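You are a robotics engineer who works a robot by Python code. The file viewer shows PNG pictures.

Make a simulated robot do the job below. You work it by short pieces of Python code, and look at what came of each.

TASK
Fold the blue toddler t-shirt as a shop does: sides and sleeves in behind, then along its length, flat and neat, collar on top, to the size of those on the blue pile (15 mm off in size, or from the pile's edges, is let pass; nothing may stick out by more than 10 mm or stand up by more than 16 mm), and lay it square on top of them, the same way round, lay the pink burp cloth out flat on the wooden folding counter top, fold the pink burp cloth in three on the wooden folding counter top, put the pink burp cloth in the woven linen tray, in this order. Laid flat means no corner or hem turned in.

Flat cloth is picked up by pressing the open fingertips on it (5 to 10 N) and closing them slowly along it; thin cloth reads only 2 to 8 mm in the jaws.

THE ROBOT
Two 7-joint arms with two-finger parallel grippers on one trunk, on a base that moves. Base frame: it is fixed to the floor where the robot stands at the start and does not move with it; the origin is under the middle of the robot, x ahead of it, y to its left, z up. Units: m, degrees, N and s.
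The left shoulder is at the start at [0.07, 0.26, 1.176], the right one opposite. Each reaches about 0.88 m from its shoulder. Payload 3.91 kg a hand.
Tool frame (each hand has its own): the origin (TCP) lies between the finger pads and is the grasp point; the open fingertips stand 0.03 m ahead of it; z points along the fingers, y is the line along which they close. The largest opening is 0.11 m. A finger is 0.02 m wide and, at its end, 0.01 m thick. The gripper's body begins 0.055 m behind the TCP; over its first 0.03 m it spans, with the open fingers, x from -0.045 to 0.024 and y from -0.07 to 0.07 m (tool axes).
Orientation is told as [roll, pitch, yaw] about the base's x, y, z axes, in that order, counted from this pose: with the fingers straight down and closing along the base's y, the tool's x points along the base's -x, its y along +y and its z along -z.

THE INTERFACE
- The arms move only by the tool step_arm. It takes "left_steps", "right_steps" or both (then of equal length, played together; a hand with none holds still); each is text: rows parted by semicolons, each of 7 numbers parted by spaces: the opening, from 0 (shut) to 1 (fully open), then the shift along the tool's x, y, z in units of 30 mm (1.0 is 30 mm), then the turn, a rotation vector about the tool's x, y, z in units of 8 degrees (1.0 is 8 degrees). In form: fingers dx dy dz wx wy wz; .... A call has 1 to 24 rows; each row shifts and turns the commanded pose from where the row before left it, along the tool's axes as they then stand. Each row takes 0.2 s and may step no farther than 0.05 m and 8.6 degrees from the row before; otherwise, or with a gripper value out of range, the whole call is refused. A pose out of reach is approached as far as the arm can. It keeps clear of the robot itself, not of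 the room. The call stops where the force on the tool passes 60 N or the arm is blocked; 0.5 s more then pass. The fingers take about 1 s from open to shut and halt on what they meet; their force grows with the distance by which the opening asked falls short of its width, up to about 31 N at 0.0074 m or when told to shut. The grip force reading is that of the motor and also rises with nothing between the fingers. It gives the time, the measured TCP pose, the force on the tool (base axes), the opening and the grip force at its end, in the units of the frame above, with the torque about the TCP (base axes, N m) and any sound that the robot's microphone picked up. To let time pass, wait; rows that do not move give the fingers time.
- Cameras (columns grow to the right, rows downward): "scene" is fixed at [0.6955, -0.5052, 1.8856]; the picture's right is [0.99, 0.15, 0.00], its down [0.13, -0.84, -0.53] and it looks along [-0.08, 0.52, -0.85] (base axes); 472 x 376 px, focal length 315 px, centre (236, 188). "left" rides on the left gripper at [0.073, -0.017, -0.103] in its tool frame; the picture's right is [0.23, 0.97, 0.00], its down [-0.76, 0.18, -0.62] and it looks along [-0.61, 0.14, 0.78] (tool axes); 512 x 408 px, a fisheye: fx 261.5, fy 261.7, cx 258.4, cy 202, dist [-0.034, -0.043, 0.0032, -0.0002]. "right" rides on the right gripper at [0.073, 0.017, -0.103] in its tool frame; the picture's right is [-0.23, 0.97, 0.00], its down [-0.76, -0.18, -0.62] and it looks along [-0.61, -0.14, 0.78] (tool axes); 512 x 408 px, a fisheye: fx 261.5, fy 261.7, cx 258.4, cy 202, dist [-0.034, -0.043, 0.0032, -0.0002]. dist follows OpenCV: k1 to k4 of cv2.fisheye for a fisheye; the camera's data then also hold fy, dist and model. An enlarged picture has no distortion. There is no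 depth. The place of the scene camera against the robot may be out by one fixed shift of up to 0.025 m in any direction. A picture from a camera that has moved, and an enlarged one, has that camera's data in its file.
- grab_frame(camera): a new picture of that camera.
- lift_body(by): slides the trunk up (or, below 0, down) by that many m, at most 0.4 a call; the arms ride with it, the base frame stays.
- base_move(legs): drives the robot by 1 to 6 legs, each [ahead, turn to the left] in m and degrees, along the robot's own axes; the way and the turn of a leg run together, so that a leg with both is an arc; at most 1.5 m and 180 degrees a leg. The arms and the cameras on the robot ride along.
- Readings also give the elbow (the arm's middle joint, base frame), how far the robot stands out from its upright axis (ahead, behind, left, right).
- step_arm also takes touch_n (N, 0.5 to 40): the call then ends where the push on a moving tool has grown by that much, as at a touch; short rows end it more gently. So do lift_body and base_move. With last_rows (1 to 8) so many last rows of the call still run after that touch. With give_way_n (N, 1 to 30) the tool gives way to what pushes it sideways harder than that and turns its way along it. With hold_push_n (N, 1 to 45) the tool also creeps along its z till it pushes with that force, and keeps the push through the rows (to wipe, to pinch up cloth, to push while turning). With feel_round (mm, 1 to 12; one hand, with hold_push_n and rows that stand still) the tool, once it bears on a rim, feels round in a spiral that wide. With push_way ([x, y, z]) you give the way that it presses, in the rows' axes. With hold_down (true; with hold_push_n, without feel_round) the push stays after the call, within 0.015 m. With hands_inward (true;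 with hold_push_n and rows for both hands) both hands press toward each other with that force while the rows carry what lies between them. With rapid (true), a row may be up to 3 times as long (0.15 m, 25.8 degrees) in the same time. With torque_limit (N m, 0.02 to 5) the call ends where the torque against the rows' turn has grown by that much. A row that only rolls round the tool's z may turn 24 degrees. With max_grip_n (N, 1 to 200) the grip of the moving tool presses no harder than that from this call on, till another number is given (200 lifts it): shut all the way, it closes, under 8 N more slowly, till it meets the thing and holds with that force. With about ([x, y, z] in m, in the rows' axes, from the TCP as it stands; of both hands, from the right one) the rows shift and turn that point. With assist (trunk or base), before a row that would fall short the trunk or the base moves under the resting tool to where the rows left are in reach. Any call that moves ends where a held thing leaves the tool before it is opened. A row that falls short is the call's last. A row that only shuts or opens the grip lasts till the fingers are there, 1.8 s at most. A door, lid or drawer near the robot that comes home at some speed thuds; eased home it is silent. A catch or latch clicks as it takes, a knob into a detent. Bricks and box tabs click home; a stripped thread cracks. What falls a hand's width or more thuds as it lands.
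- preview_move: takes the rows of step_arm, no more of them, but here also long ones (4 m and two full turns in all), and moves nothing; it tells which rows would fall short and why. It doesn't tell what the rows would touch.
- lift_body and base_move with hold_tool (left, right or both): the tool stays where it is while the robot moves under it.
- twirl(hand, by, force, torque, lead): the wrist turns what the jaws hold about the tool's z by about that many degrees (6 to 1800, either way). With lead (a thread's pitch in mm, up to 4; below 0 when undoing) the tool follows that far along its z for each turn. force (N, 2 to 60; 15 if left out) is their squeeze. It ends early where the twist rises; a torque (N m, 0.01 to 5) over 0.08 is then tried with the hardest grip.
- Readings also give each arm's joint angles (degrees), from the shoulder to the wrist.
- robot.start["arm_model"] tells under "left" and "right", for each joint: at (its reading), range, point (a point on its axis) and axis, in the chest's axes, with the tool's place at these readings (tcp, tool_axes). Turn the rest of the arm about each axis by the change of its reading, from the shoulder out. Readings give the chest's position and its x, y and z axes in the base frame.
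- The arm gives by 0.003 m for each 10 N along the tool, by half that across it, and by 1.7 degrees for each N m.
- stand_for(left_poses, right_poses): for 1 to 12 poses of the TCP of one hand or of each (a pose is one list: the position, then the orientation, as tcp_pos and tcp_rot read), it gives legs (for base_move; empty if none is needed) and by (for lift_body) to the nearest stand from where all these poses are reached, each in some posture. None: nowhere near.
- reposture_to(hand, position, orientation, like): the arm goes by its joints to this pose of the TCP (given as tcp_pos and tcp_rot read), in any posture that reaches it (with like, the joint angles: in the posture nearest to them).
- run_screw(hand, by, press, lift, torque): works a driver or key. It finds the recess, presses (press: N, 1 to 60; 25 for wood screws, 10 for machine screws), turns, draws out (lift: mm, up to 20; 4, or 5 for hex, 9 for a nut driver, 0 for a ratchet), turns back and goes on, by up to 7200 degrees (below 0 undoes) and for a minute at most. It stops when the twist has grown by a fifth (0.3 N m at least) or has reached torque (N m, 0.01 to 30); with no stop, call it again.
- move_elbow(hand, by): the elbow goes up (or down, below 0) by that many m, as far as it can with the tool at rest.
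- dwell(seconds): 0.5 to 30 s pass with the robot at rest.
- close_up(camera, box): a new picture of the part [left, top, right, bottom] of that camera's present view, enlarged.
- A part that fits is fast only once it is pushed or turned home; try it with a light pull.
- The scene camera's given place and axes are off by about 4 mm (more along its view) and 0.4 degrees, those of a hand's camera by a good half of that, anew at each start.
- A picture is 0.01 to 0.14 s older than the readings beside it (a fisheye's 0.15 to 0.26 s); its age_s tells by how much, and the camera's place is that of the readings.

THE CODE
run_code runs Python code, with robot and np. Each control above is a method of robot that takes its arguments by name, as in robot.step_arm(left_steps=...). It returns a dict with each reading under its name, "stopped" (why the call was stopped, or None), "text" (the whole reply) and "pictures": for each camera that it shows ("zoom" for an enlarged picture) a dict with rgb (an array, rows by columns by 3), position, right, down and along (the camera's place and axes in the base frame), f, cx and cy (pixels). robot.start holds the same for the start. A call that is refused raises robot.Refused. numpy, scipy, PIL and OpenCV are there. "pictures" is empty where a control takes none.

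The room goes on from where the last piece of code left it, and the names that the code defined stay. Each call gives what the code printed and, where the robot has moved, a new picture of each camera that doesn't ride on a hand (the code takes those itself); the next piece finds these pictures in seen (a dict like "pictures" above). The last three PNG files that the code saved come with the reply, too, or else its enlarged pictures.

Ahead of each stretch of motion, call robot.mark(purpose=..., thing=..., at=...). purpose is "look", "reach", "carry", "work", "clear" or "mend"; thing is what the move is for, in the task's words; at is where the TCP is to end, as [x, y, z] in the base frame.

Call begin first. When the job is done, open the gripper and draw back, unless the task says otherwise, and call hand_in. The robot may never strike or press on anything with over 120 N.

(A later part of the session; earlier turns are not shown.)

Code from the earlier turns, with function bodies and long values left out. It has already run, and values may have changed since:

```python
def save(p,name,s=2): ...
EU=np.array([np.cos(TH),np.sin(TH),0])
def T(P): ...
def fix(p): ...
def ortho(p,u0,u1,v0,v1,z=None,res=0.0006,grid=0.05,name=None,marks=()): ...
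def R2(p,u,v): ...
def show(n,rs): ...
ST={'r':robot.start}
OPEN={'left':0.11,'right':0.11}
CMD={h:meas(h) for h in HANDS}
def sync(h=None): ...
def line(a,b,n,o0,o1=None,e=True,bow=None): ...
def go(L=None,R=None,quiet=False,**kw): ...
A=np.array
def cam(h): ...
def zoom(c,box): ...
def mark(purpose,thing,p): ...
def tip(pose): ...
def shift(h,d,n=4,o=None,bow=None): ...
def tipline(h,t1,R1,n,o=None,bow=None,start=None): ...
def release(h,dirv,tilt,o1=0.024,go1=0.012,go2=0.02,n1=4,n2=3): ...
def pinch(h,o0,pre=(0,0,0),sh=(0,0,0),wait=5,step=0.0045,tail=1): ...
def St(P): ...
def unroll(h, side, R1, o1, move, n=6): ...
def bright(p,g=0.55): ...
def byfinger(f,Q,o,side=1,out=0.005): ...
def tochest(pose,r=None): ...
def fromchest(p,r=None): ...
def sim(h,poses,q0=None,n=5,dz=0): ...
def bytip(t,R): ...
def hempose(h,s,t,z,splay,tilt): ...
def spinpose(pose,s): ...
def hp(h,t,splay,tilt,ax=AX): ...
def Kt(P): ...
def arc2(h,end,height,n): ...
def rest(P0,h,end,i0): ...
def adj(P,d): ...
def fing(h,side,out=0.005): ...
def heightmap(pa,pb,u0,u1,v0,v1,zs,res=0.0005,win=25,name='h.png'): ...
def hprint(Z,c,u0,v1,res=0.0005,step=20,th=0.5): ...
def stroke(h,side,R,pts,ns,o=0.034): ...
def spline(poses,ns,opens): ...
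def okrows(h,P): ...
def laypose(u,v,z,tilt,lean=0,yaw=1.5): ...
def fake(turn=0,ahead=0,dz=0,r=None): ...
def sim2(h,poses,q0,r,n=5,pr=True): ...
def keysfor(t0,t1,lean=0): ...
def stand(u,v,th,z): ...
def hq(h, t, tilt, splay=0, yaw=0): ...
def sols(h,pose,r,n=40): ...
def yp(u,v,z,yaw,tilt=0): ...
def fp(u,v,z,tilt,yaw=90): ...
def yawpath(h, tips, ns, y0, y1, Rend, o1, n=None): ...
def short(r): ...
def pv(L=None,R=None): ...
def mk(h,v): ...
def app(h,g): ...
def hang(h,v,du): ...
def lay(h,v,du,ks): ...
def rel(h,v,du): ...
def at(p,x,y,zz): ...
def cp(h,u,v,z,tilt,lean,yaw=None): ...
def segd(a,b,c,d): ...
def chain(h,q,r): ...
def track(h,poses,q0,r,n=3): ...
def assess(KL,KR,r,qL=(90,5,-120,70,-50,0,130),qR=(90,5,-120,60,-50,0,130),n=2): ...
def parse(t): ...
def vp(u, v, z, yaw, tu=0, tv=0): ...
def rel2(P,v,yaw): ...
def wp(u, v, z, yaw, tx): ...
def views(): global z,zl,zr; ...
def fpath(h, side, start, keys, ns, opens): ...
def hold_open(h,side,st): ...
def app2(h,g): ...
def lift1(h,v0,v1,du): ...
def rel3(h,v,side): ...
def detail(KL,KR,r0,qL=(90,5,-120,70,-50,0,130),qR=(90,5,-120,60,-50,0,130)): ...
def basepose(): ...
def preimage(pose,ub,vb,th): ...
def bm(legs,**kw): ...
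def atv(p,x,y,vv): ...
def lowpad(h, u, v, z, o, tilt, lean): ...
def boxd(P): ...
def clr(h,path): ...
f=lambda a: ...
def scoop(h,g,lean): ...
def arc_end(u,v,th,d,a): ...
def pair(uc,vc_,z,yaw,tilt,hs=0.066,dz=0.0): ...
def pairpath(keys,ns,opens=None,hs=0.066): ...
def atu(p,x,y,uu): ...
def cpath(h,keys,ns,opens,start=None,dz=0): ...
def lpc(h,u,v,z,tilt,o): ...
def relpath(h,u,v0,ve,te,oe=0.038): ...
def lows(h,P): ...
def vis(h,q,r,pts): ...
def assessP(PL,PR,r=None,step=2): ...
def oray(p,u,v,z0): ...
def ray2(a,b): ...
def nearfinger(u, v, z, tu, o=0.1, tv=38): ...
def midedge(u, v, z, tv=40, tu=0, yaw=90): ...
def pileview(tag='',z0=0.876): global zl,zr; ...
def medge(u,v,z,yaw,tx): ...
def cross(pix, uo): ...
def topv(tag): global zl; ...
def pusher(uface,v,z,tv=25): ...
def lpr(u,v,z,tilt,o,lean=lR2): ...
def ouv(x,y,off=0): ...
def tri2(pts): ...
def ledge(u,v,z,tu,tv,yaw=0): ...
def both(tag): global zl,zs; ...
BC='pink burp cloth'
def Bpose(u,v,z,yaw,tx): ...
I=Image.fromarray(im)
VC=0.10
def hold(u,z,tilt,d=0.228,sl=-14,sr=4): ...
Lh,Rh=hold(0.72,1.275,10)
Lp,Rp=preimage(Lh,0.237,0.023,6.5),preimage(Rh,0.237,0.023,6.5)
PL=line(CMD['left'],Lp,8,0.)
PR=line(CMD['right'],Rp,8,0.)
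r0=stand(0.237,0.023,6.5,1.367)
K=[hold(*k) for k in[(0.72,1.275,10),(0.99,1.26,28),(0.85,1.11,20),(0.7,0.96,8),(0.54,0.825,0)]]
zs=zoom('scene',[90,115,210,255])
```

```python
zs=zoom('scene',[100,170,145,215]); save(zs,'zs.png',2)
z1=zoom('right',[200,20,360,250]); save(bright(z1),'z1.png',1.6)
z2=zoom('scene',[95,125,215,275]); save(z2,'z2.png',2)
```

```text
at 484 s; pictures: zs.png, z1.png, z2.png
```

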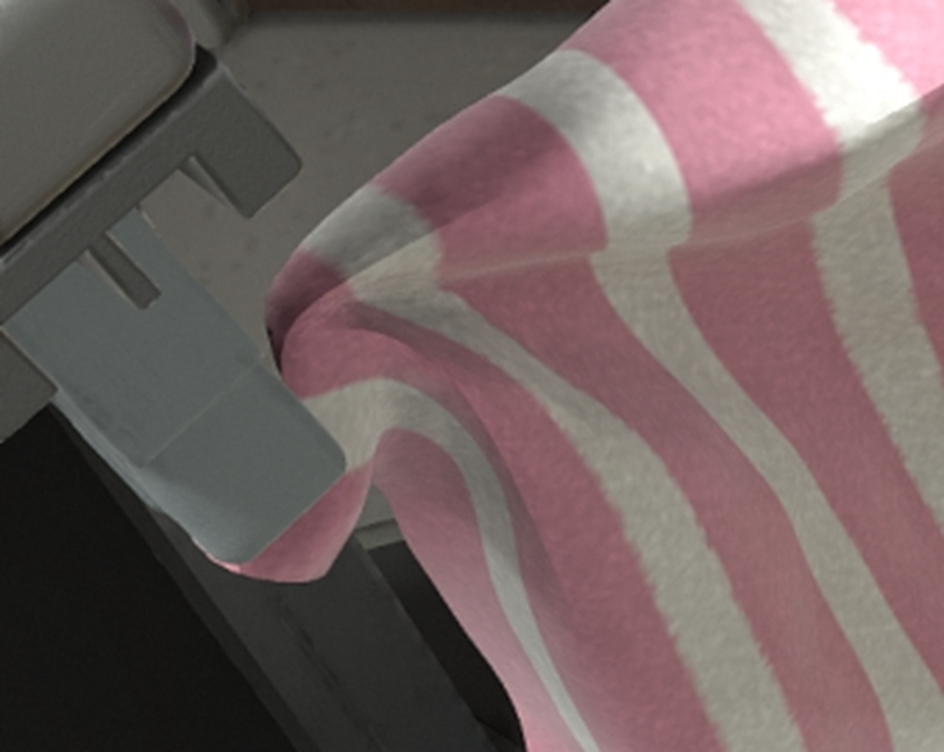

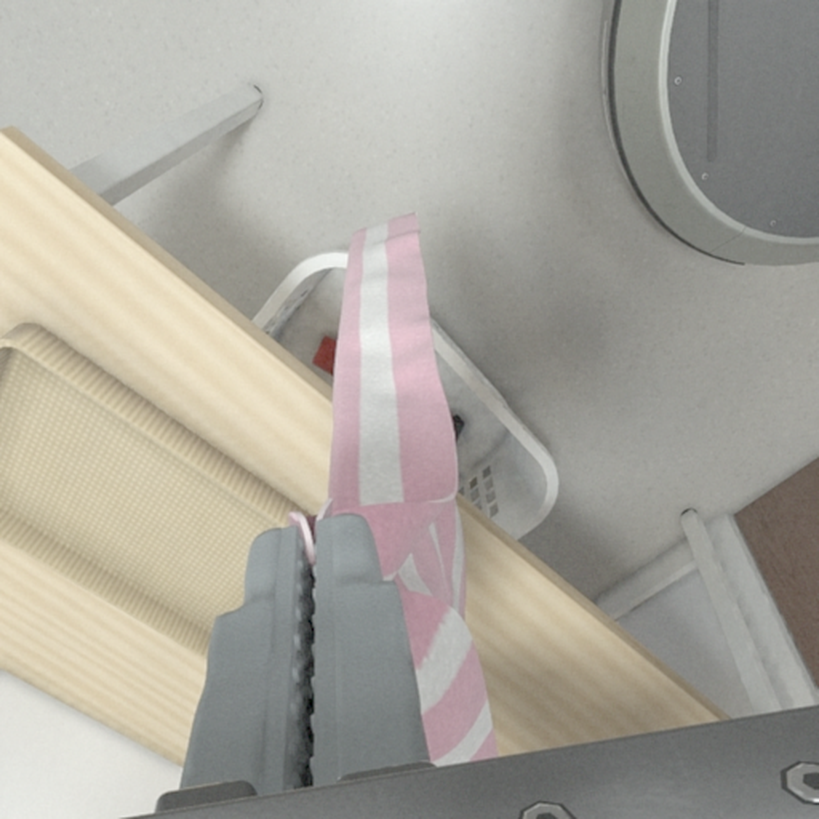

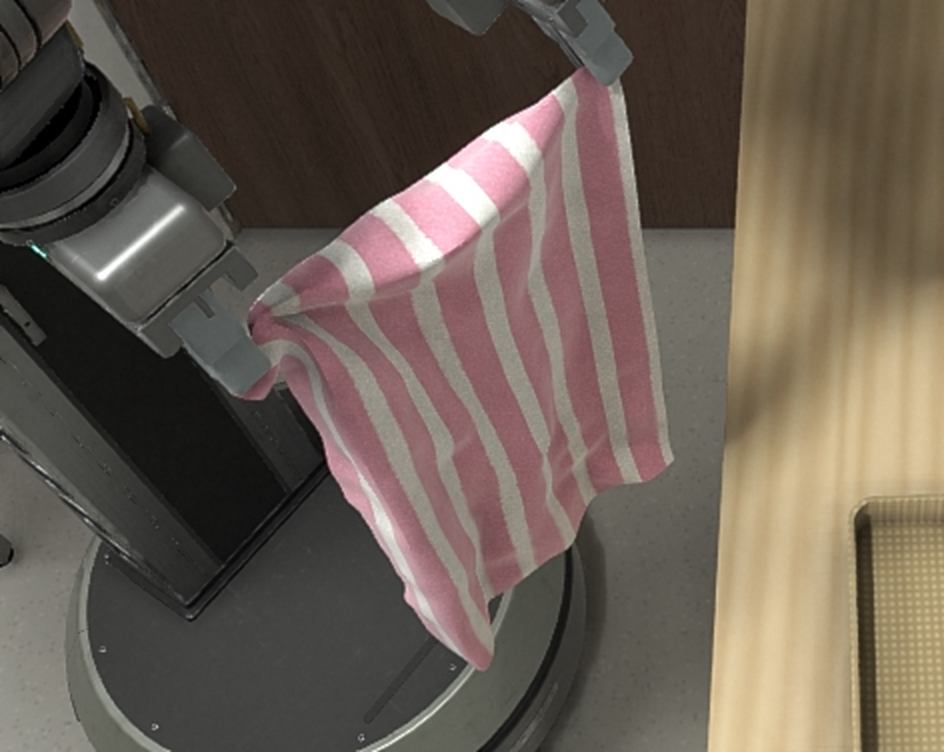

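```python
Lh,Rh=hold(0.72,1.275,6,d=0.249,sl=-14,sr=0)
Lp,Rp=preimage(Lh,0.237,0.023,6.5),preimage(Rh,0.237,0.023,6.5)
PL=line(CMD['left'],Lp,5,0.); PR=line(CMD['right'],Rp,5,0.)
assessP(PL,PR)
go(PL,PR,touch_n=3)
z2=zoom('scene',[95,125,215,275]); save(z2,'z2.png',2)
z1=zoom('right',[200,20,360,250]); save(bright(z1),'z1.png',1.6)
```

```text
{'eL': 0.0, 'eR': 0.0, 'mL': 19.0, 'mR': 23.0, 'd': 0.076, 'wall': 0.363} end q [ 140.    5. -126.  106.  -65.   33.   84.] [ 137.   13. -116.  112.  -61.   30.  104.] elbows [0.41 0.13 1.64] [ 0.09 -0.37  1.63]
t 486.0 stopped None
left uvz [ 0.4743 -0.0746  1.3047] rot [6.2, 14.0, -119.5] err [-0.6 -0.7  0.8] F [-0.5 -1.2 -0.2] open 0.0027 grip 5.7 elbow [0.42 0.13 1.63] q [136.7, 6.9, -120.9, 105.1, -71.1, 31.9, 82.4]
right uvz [ 0.3208 -0.259   1.305 ] rot [-6.0, -0.1, 59.2] err [0.3 0.9 0.2] F [1.3 1.3 0.2] open 0.0024 grip 30.6 elbow [ 0.1  -0.38  1.61] q [132.8, 14.0, -110.1, 110.6, -67.9, 29.8, 102.1]
at 487 s; pictures: scene, z2.png, z1.png
```

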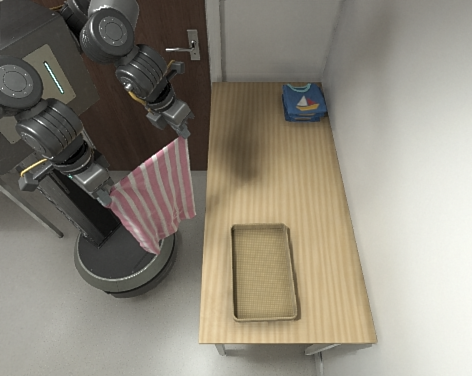

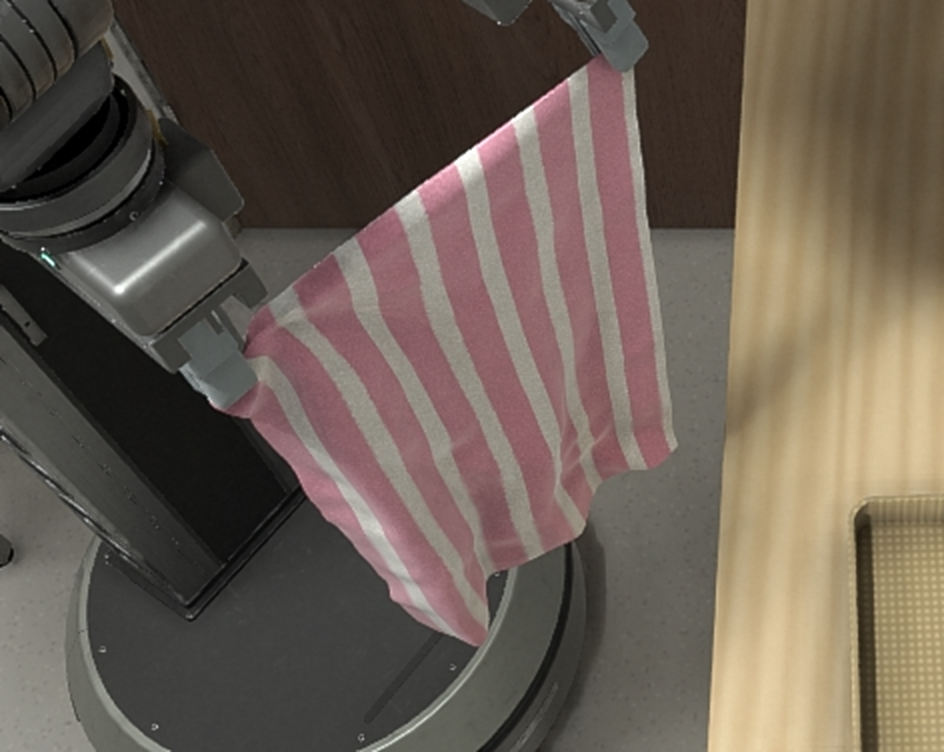

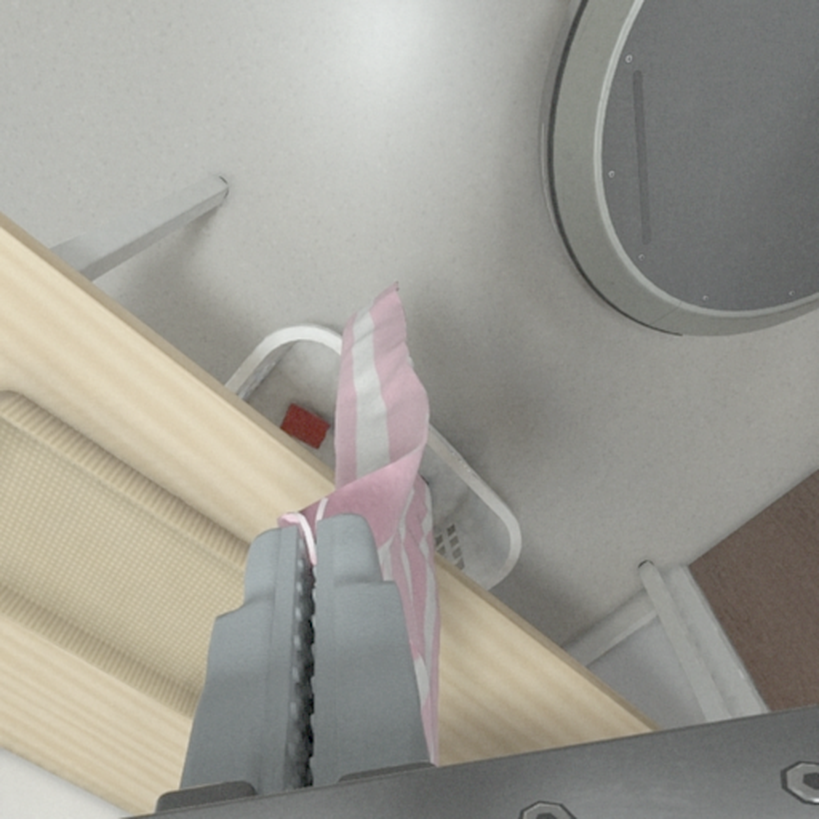

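```python
mark('carry',BC,Lh[0])
bm([[0.270,40.5]])
print(np.round(T(tip(CMD['left'])),3),np.round(T(tip(CMD['right'])),3))
z2=zoom('scene',[195,60,325,225]); save(z2,'z2.png',2)
pl=cam('left'); pr=cam('right')
save(np.hstack([bright(pl),bright(pr)]),'lr.png',1.6)
```

```text
t 489.5 stopped None
left uvz [0.7273 0.2325 1.3028] rot [6.2, 14.0, -77.9] err [0. 0. 0.] F [ 0.4 -0.4 -0.3] open 0.0027 grip 6.1 elbow [0.55 0.35 1.63] q [136.6, 7.0, -120.8, 105.3, -71.1, 31.7, 82.6]
right uvz [ 0.736  -0.0085  1.3045] rot [-5.9, -0.1, 100.6] err [0. 0. 0.] F [-0.3  1.4  0.2] open 0.0024 grip 31.0 elbow [ 0.65 -0.25  1.61] q [132.8, 14.1, -110.1, 110.6, -68.0, 29.8, 102.1]
base [0.255 0.024 0.   ] 8.14 [0.2492, 0.0619, 1.3675] [0.55, 0.28, 0.35, 0.39]
[0.73  0.24  1.274] [ 0.739 -0.008  1.275]
at 490 s; pictures: scene, z2.png, lr.png
```

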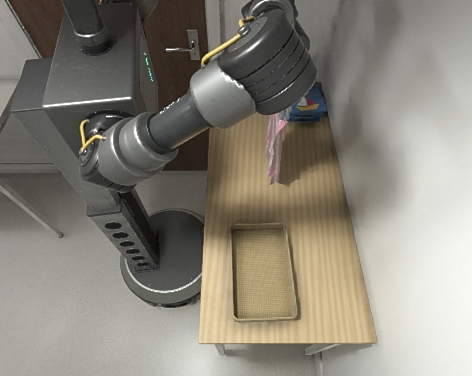

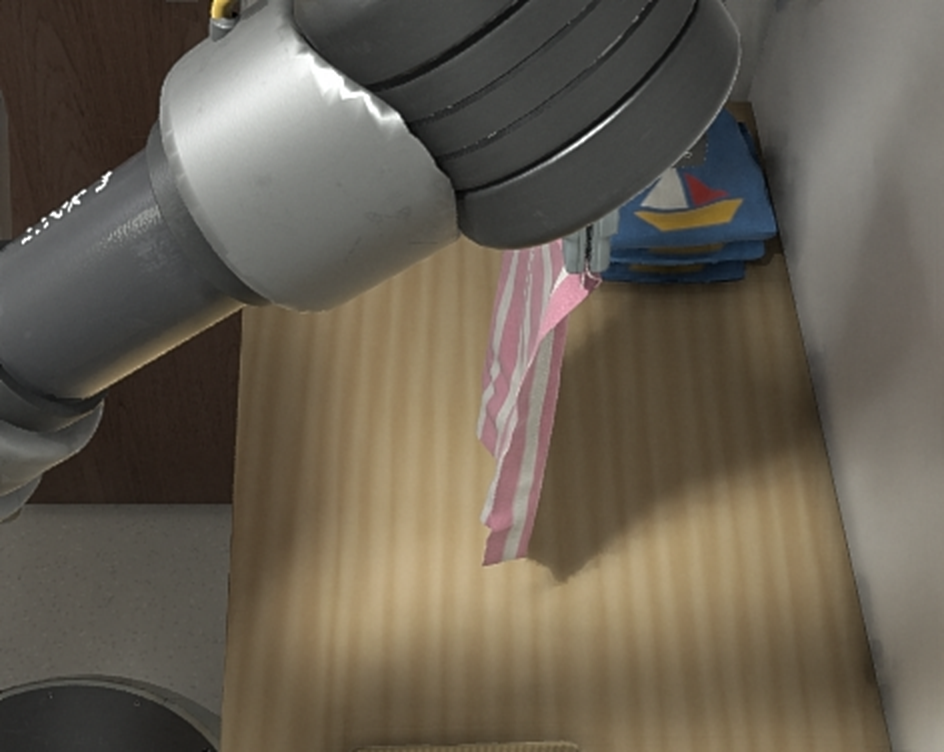

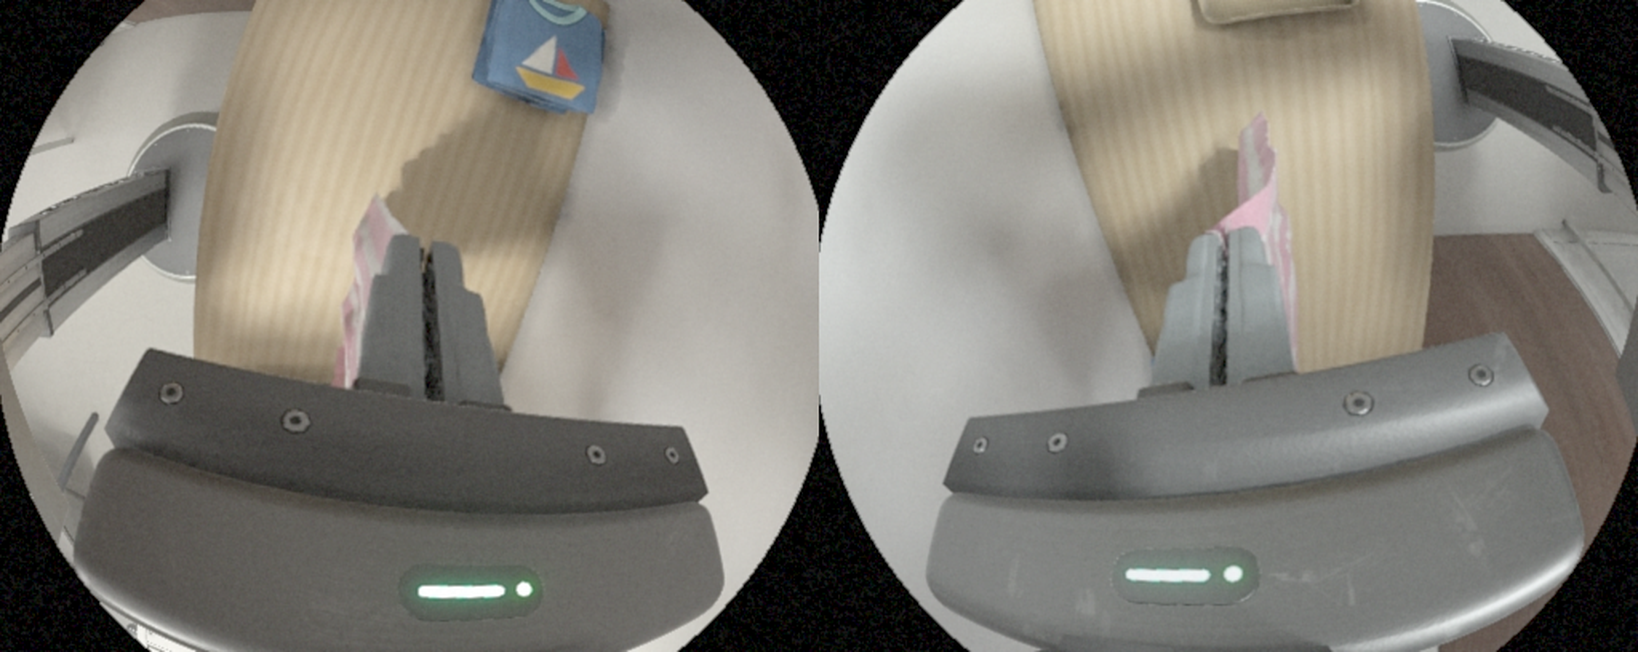

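```python
z2=zoom('scene',[255,140,305,195]); save(z2,'z2.png',2)
z1=zoom('right',[240,50,310,120]); save(bright(z1),'z1.png',2)
z3=zoom('left',[200,100,270,170]); save(bright(z3),'z3.png',2)
```

```text
at 493 s; pictures: z2.png, z1.png, z3.png
```

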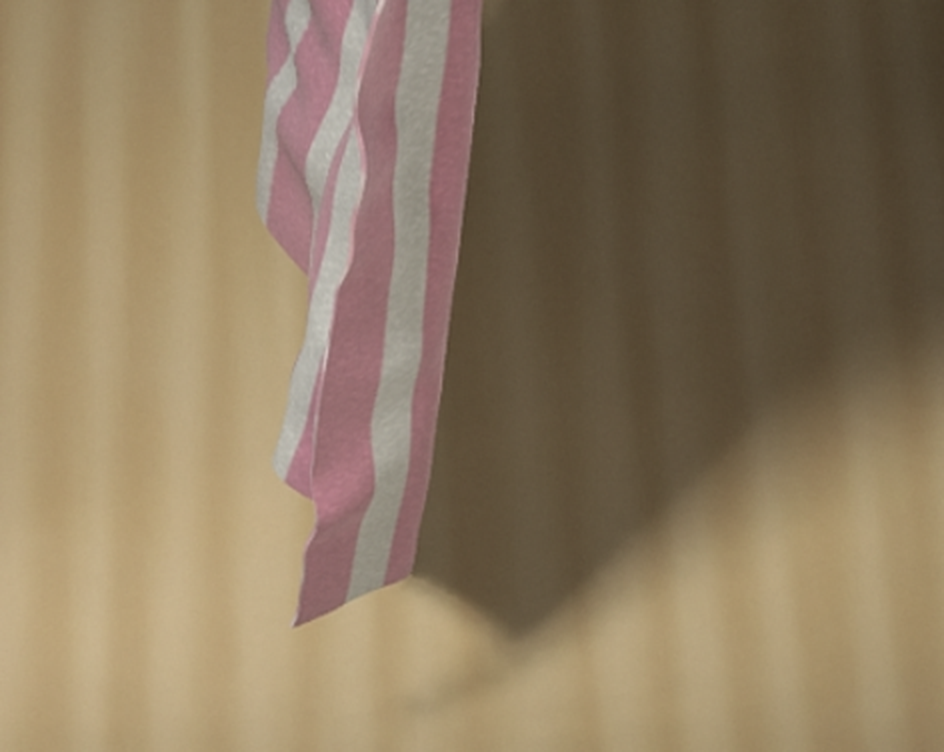

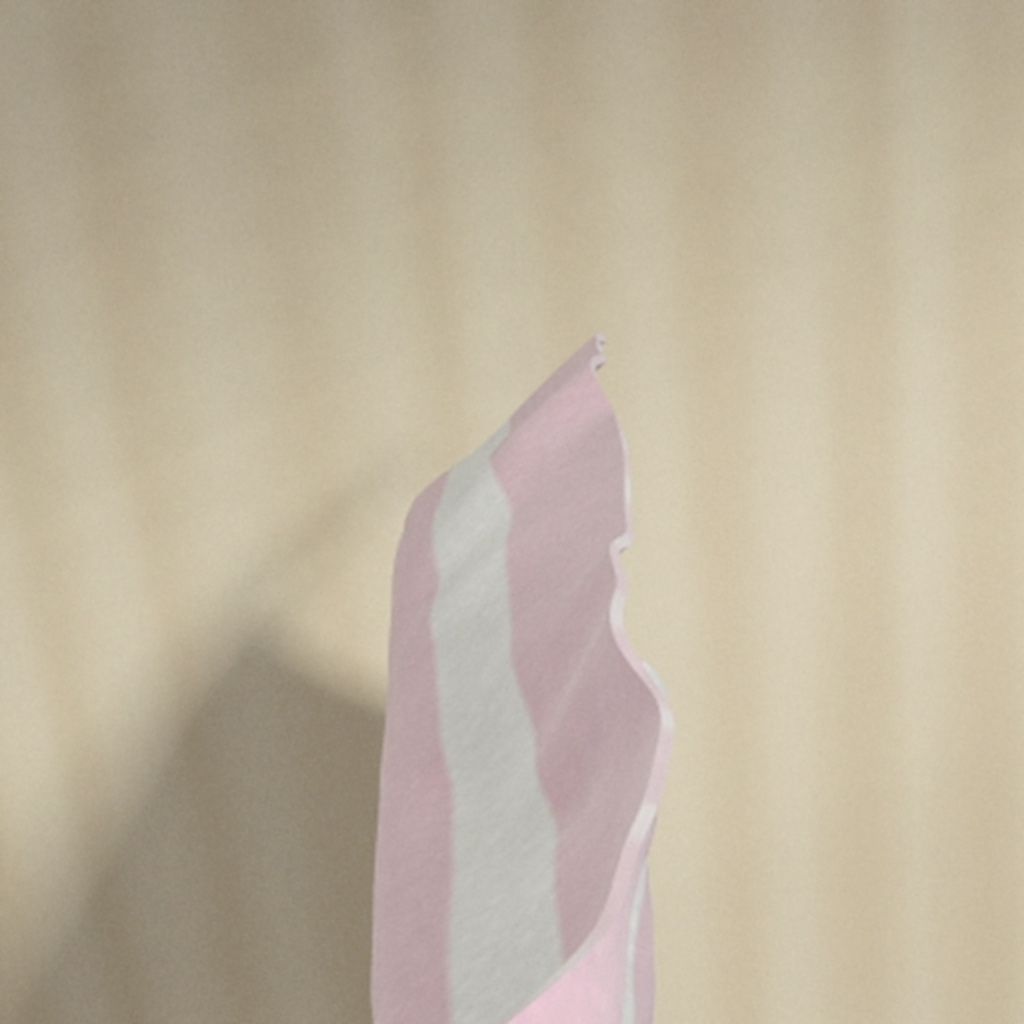

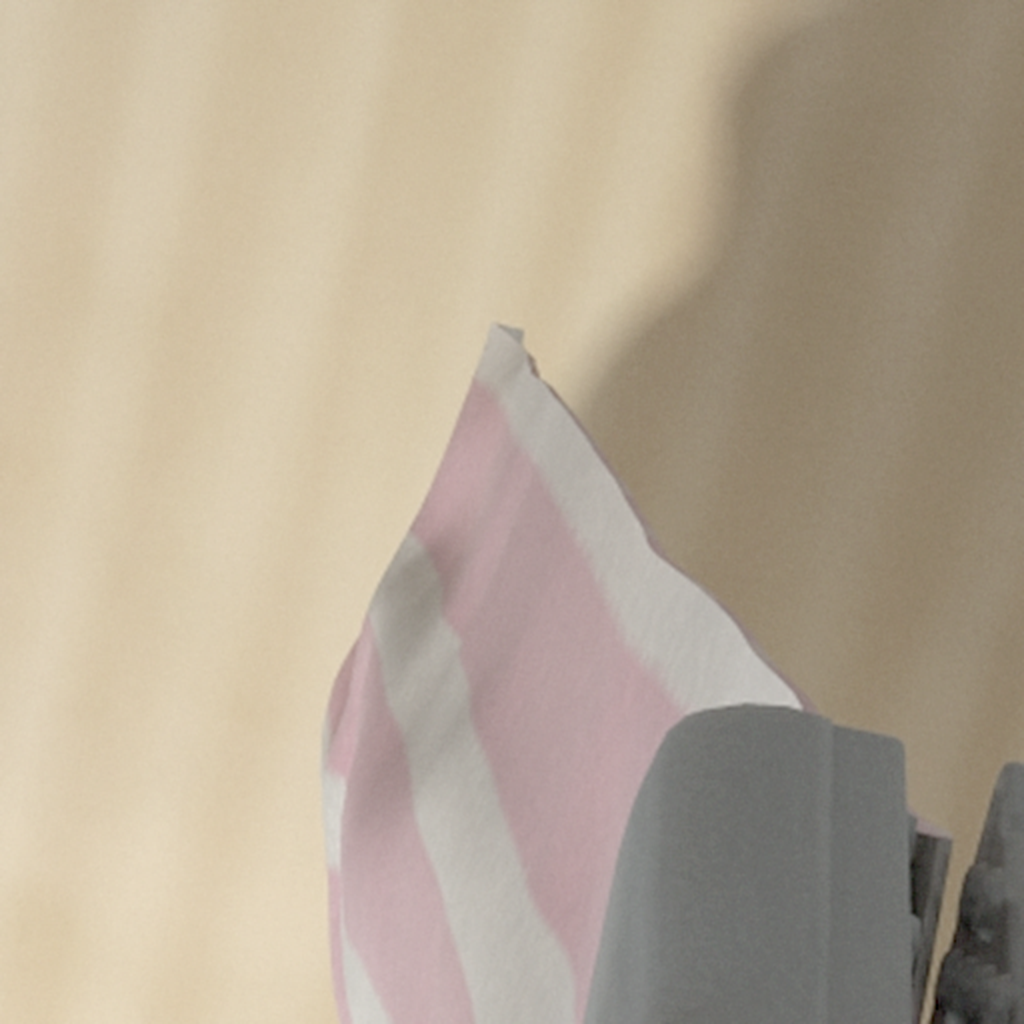

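```python
X=show('lower right corner',[R2(z2,295,626),R2(z1,600,337)])
show('white stripe end',[R2(z2,346,602),R2(z1,510,420)])
print('scene origin',T(fix(z2)['position']))
```

```text
lower right corner [0.7302 0.005  0.9072] [0.0006 0.0006]
white stripe end [0.7453 0.0147 0.904 ] [0.0002 0.0002]
scene origin [ 0.61647843 -0.61567342  1.8856    ]
at 493 s; pictures: none, as the robot has not moved
```

```python
sync(); OPEN['left']=0.0; OPEN['right']=0.0
VC=0.112
def hold(u,z,tilt,d=0.247,sl=-14,sr=0):
    return hq('left',(u,VC+d/2,z),tilt,sl),hq('right',(u,VC-d/2,z),tilt,sr)
def both(K,ns,op=None):
    op=op or [0]*(len(K)+1)
    return spline([CMD['left']]+[k[0] for k in K],ns,op),spline([CMD['right']]+[k[1] for k in K],ns,op)
PL1,PR1=both([hold(0.87,1.26,17),hold(0.985,1.225,28)],[6,8])
print(okrows('left',PL1),okrows('right',PR1)); assessP(PL1,PR1); print(pv(PL1,PR1))
print([round(float(np.linalg.norm(tip(l[:2])-tip(r_[:2]))),3) for l,r_ in zip(PL1,PR1)])
K=[hold(*k) for k in[(0.985,1.225,28),(0.90,1.155,22),(0.76,1.015,12),(0.635,0.893,3),(0.58,0.845,0),(0.56,0.829,0)]]
detail([k[0] for k in K],[k[1] for k in K],ST['r'],ST['r']['left_joint angles'],ST['r']['right_joint angles'])
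```

```text
(np.float64(0.0273), np.float64(1.86)) (np.float64(0.0255), np.float64(1.88))
{'eL': 0.0, 'eR': 0.0, 'mL': 17.0, 'mR': 22.0, 'd': 0.052, 'wall': 0.029} end q [ 114.   -6. -126.   52.  -66.   11.   55.] [ 118.    7. -123.   74.  -62.    8.   76.] elbows [0.64 0.28 1.5 ] [ 0.7  -0.2   1.53]
OK
[0.248, 0.248, 0.248, 0.247, 0.247, 0.247, 0.247, 0.247, 0.247, 0.247, 0.247, 0.247, 0.247, 0.247]
{'eL': 0.0, 'eR': 0.0, 'mL': 15.0, 'mR': 20.0, 'd': 0.044, 'wall': 0.029}
left [ 113   -6 -125   52  -67   11   55] 0.0 elbow [0.64 0.28 1.5 ] umax body 1.021 vmax upper 0.356 zmin body 1.249
left [ 114    1 -124   79  -67    4   71] 0.0 elbow [0.64 0.32 1.5 ] umax body 0.947 vmax upper 0.389 zmin body 1.188
left [ 103    4 -127  102  -66   -6   89] 0.0 elbow [0.66 0.35 1.44] umax body 0.825 vmax upper 0.411 zmin body 1.061
left [  86    4 -130  109  -68  -17   98] 0.0 elbow [0.66 0.35 1.32] umax upper 0.725 vmax upper 0.41 zmin body 0.949
left [  78    4 -131  109  -69  -23   99] 0.0 elbow [0.65 0.34 1.27] umax upper 0.714 vmax upper 0.41 zmin body 0.904
left [  74    4 -131  109  -69  -26  101] 0.0 elbow [0.64 0.34 1.24] umax upper 0.707 vmax upper 0.409 zmin body 0.888
right [ 118    8 -122   73  -63    7   75] 0.0 elbow [ 0.71 -0.2   1.53] umax body 1.018 vmax fore 0.046 zmin body 1.254
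right [ 115   11 -120   93  -63    1   89] 0.0 elbow [ 0.71 -0.22  1.51] umax body 0.945 vmax fore 0.044 zmin body 1.193
right [ 102   10 -122  111  -62  -11  107] 0.0 elbow [ 0.74 -0.21  1.43] umax body 0.824 vmax fore 0.048 zmin body 1.066
right [  83    6 -124  114  -61  -22  114] 0.0 elbow [ 0.73 -0.18  1.3 ] umax upper 0.799 vmax fore 0.055 zmin body 0.954
right [  73    5 -124  112  -63  -28  114] 0.0 elbow [ 0.72 -0.18  1.24] umax upper 0.783 vmax fore 0.058 zmin body 0.909
right [  70    4 -124  111  -64  -31  115] 0.0 elbow [ 0.71 -0.17  1.22] umax upper 0.773 vmax fore 0.06 zmin body 0.893
at 493 s; pictures: scene
```

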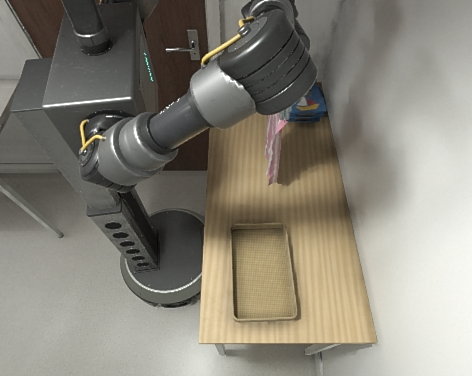

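```python
PL1,PR1=both([hold(0.87,1.26,17),hold(0.978,1.225,28)],[6,8])
mark('carry',BC,hold(0.56,0.829,0)[0][0])
r=go(PL1,PR1,quiet=True)
if not r['stopped']:
    PL2,PR2=both([hold(*k) for k in[(0.90,1.158,22),(0.76,1.018,12),(0.635,0.896,3),(0.58,0.846,0),(0.56,0.829,0)]],[5,7,6,3,3])
    print(okrows('left',PL2),okrows('right',PR2))
    go(PL2,PR2)
z2=zoom('scene',[195,105,325,225]); save(z2,'z2.png',2)
pl=cam('left'); pr=cam('right')
save(np.hstack([bright(pl),bright(pr)]),'lr.png',1.6)
```

```text
(np.float64(0.0293), np.float64(1.5)) (np.float64(0.0293), np.float64(1.5))
t 501.4 stopped None
left uvz [0.5586 0.2273 0.8591] rot [0.2, 13.9, -81.6] err [-1.4 -0.9  1. ] F [0.2 0.2 0.4] open 0.0028 grip 6.2 elbow [0.64 0.34 1.25] q [74.5, 3.2, -131.9, 109.2, -68.7, -26.1, 101.1]
right uvz [ 0.5589 -0.0117  0.8586] rot [-0.1, 0.0, 98.5] err [-1.1 -0.2 -0.4] F [0.1 1.  0.6] open 0.0024 grip 31.2 elbow [ 0.71 -0.16  1.23] q [72.0, 1.8, -128.0, 111.4, -59.6, -30.4, 115.8]
at 501 s; pictures: scene, z2.png, lr.png
```

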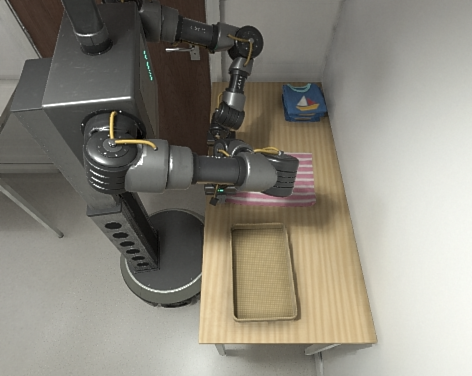

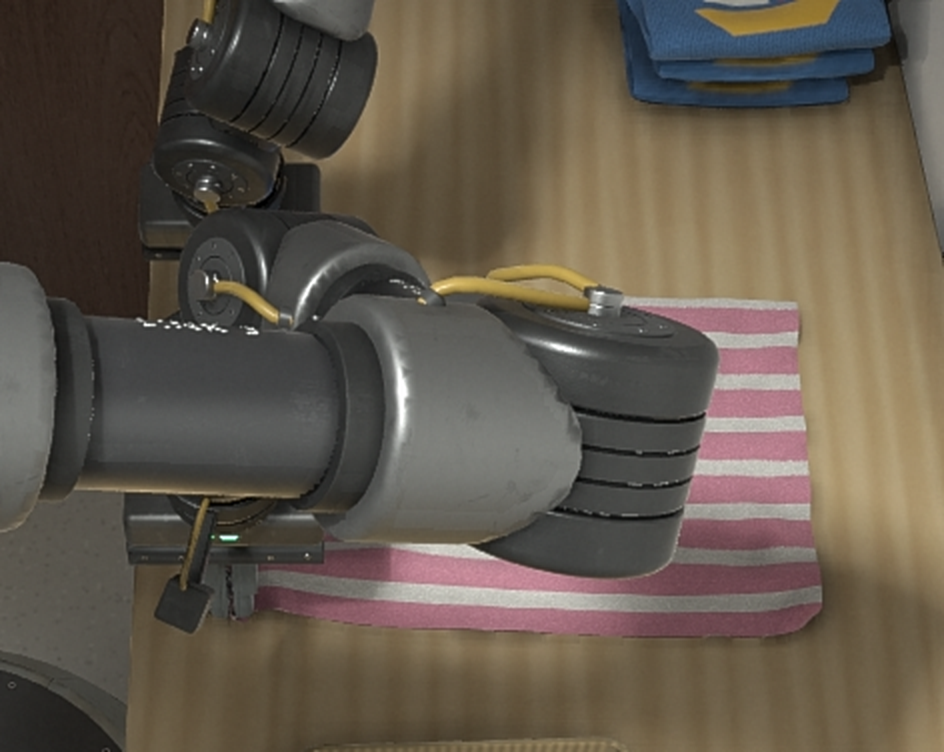

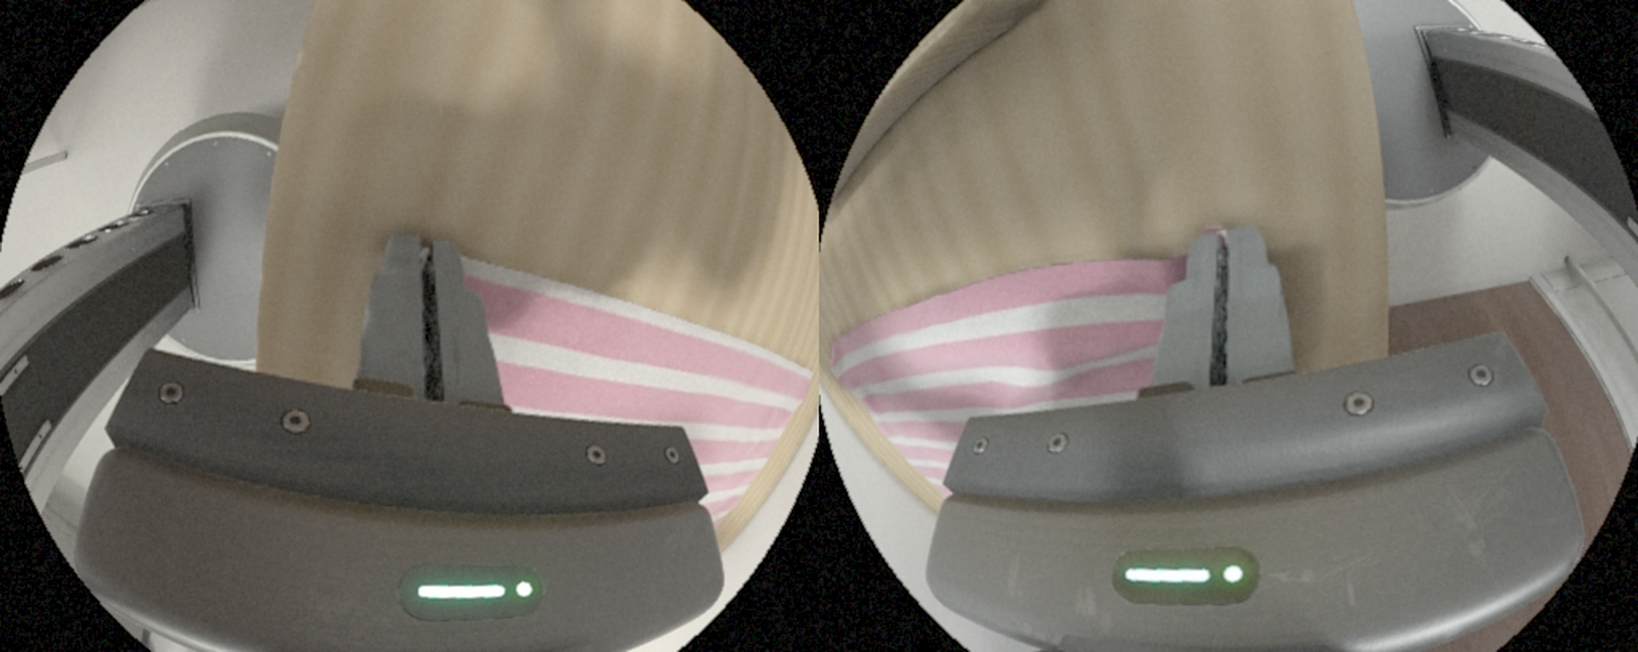

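```python
z1=zoom('scene',[298,188,328,213]); save(z1,'z1.png',2)
ortho(z2,0.50,1.0,-0.08,0.30,z=0.823,res=0.0005,grid=0.05,name='o1.png')
z3=zoom('right',[0,190,70,260]); save(bright(z3),'z3.png',1.5)
```

```text
at 501 s; pictures: z1.png, o1.png, z3.png
```

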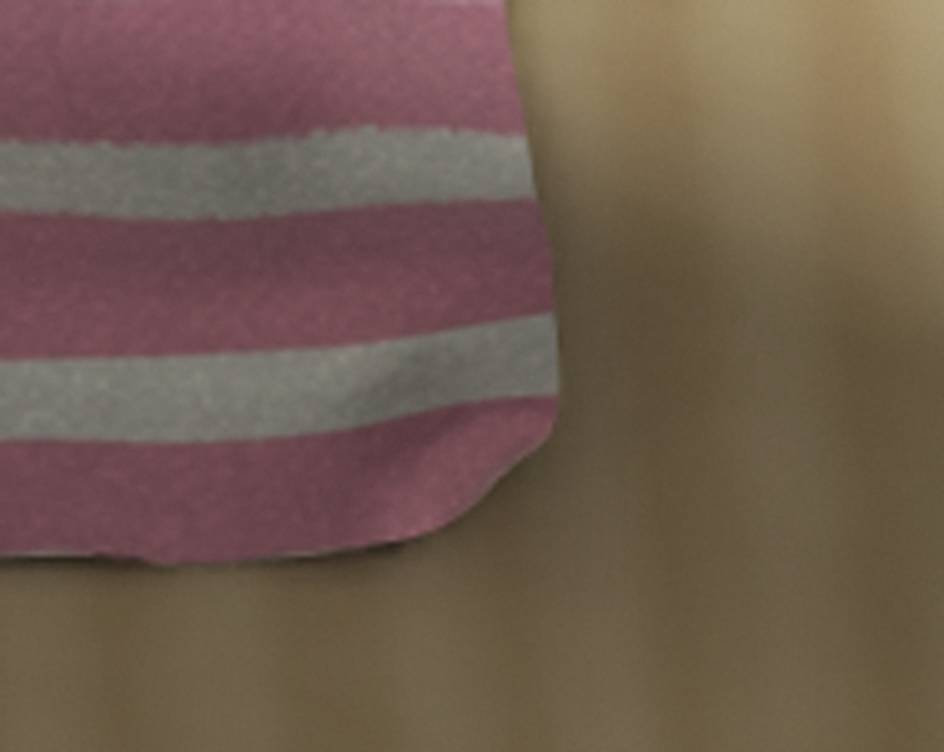

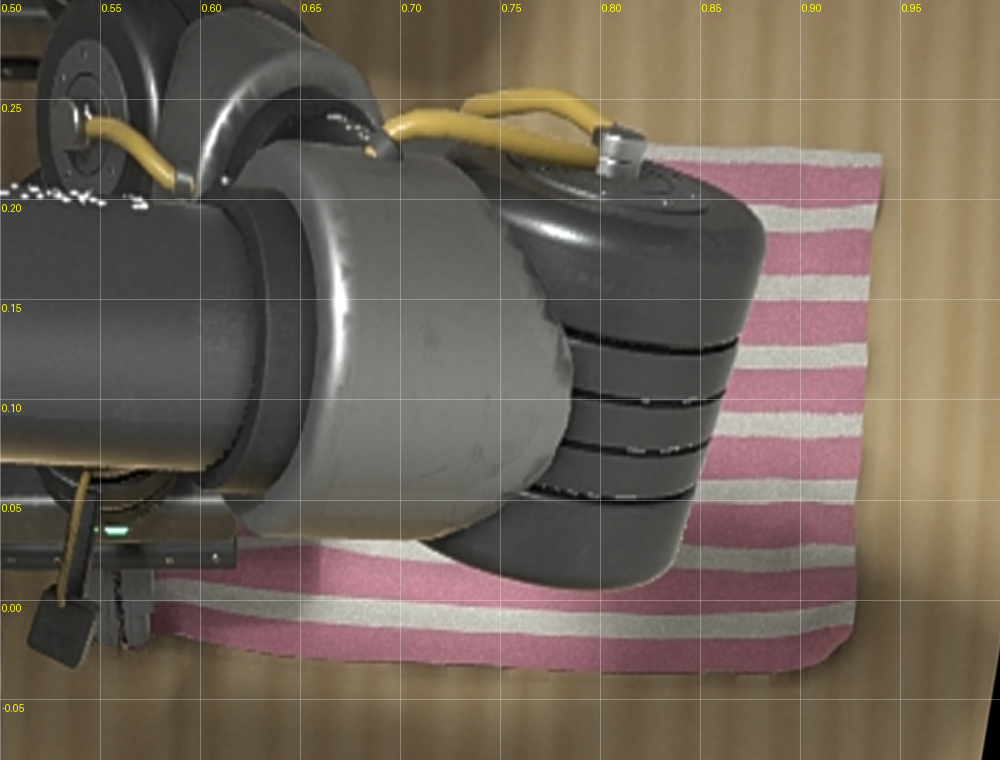

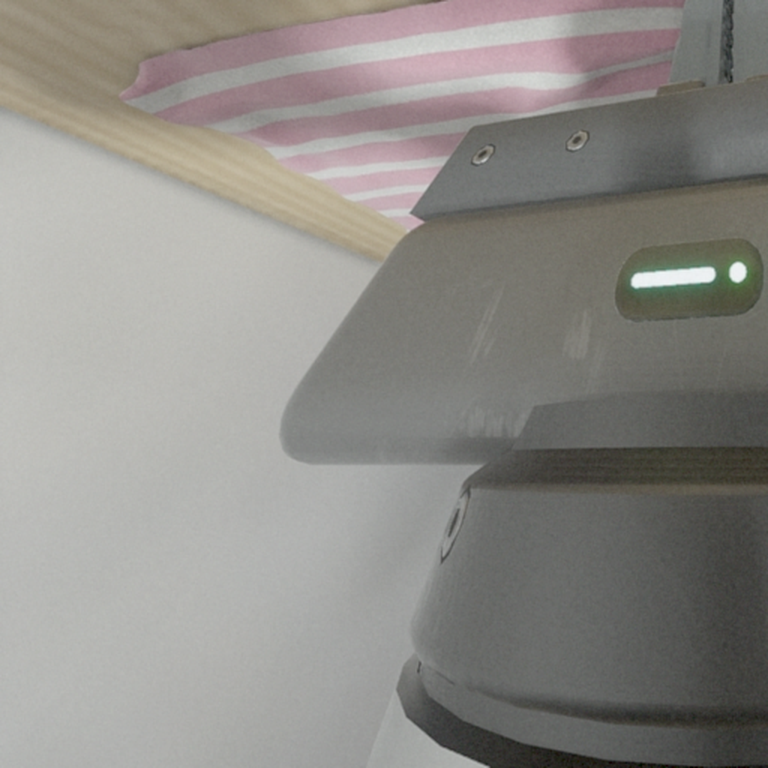

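```python
mark('work',BC,hold(0.541,0.822,0)[0][0])
a=hold(0.559,0.8235,0,d=0.249); PL=line(CMD['left'],(a[0][0]+A([0,0,0.002]),a[0][1]),2,0.); PR=line(CMD['right'],a[1],2,0.)
go(PL,PR,quiet=True)
def unpinch(h,o1,sh,wait=3,n=7):
    p,R=CMD[h]; return [(p,R,OPEN[h])]*wait+[(p+A(sh)*i/n,R,o1*i/n) for i in range(1,n+1)]+[(p+A(sh),R,o1)]
r=go(unpinch('left',0.038,-0.018*EU),unpinch('right',0.038,-0.018*EU),hold_push_n=4)
pl=cam('left'); pr=cam('right')
save(np.hstack([bright(pl),bright(pr)]),'lr.png',1.6)
```

```text
t 504.8 stopped None
left uvz [0.54   0.229  0.8536] rot [0.4, 13.8, -81.6] err [-1.  -0.3 -1. ] F [ 1.7 -0.1  7.7] open 0.0382 grip 0.1 elbow [0.64 0.34 1.24] q [72.8, 3.1, -132.8, 111.1, -69.3, -28.8, 103.7]
right uvz [ 0.5401 -0.0129  0.8524] rot [-0.4, -0.2, 98.6] err [-0.9 -0.4 -1.1] F [1.  0.6 4. ] open 0.0385 grip 0.7 elbow [ 0.7  -0.16  1.21] q [68.1, 2.2, -125.7, 112.2, -63.7, -34.1, 117.5]
at 505 s; pictures: scene, lr.png
```

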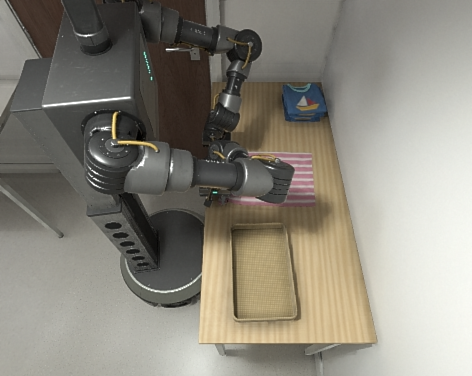

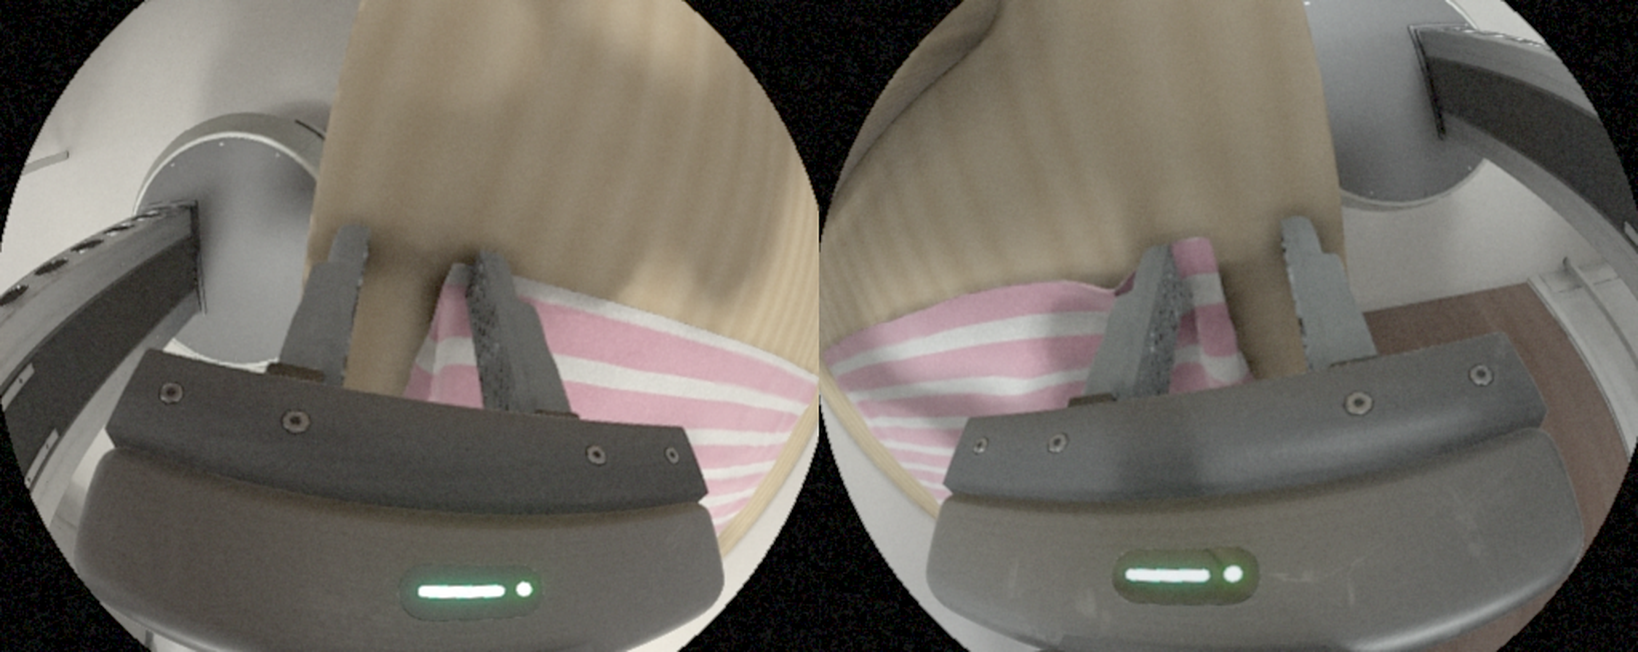

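```python
z1=zoom('left',[240,140,340,255]); save(bright(z1),'z1.png',2)
z3=zoom('right',[170,130,290,250]); save(bright(z3),'z3.png',2)
z2=zoom('scene',[200,185,240,215]); save(z2,'z2.png',2)
```

```text
at 505 s; pictures: z1.png, z3.png, z2.png
```

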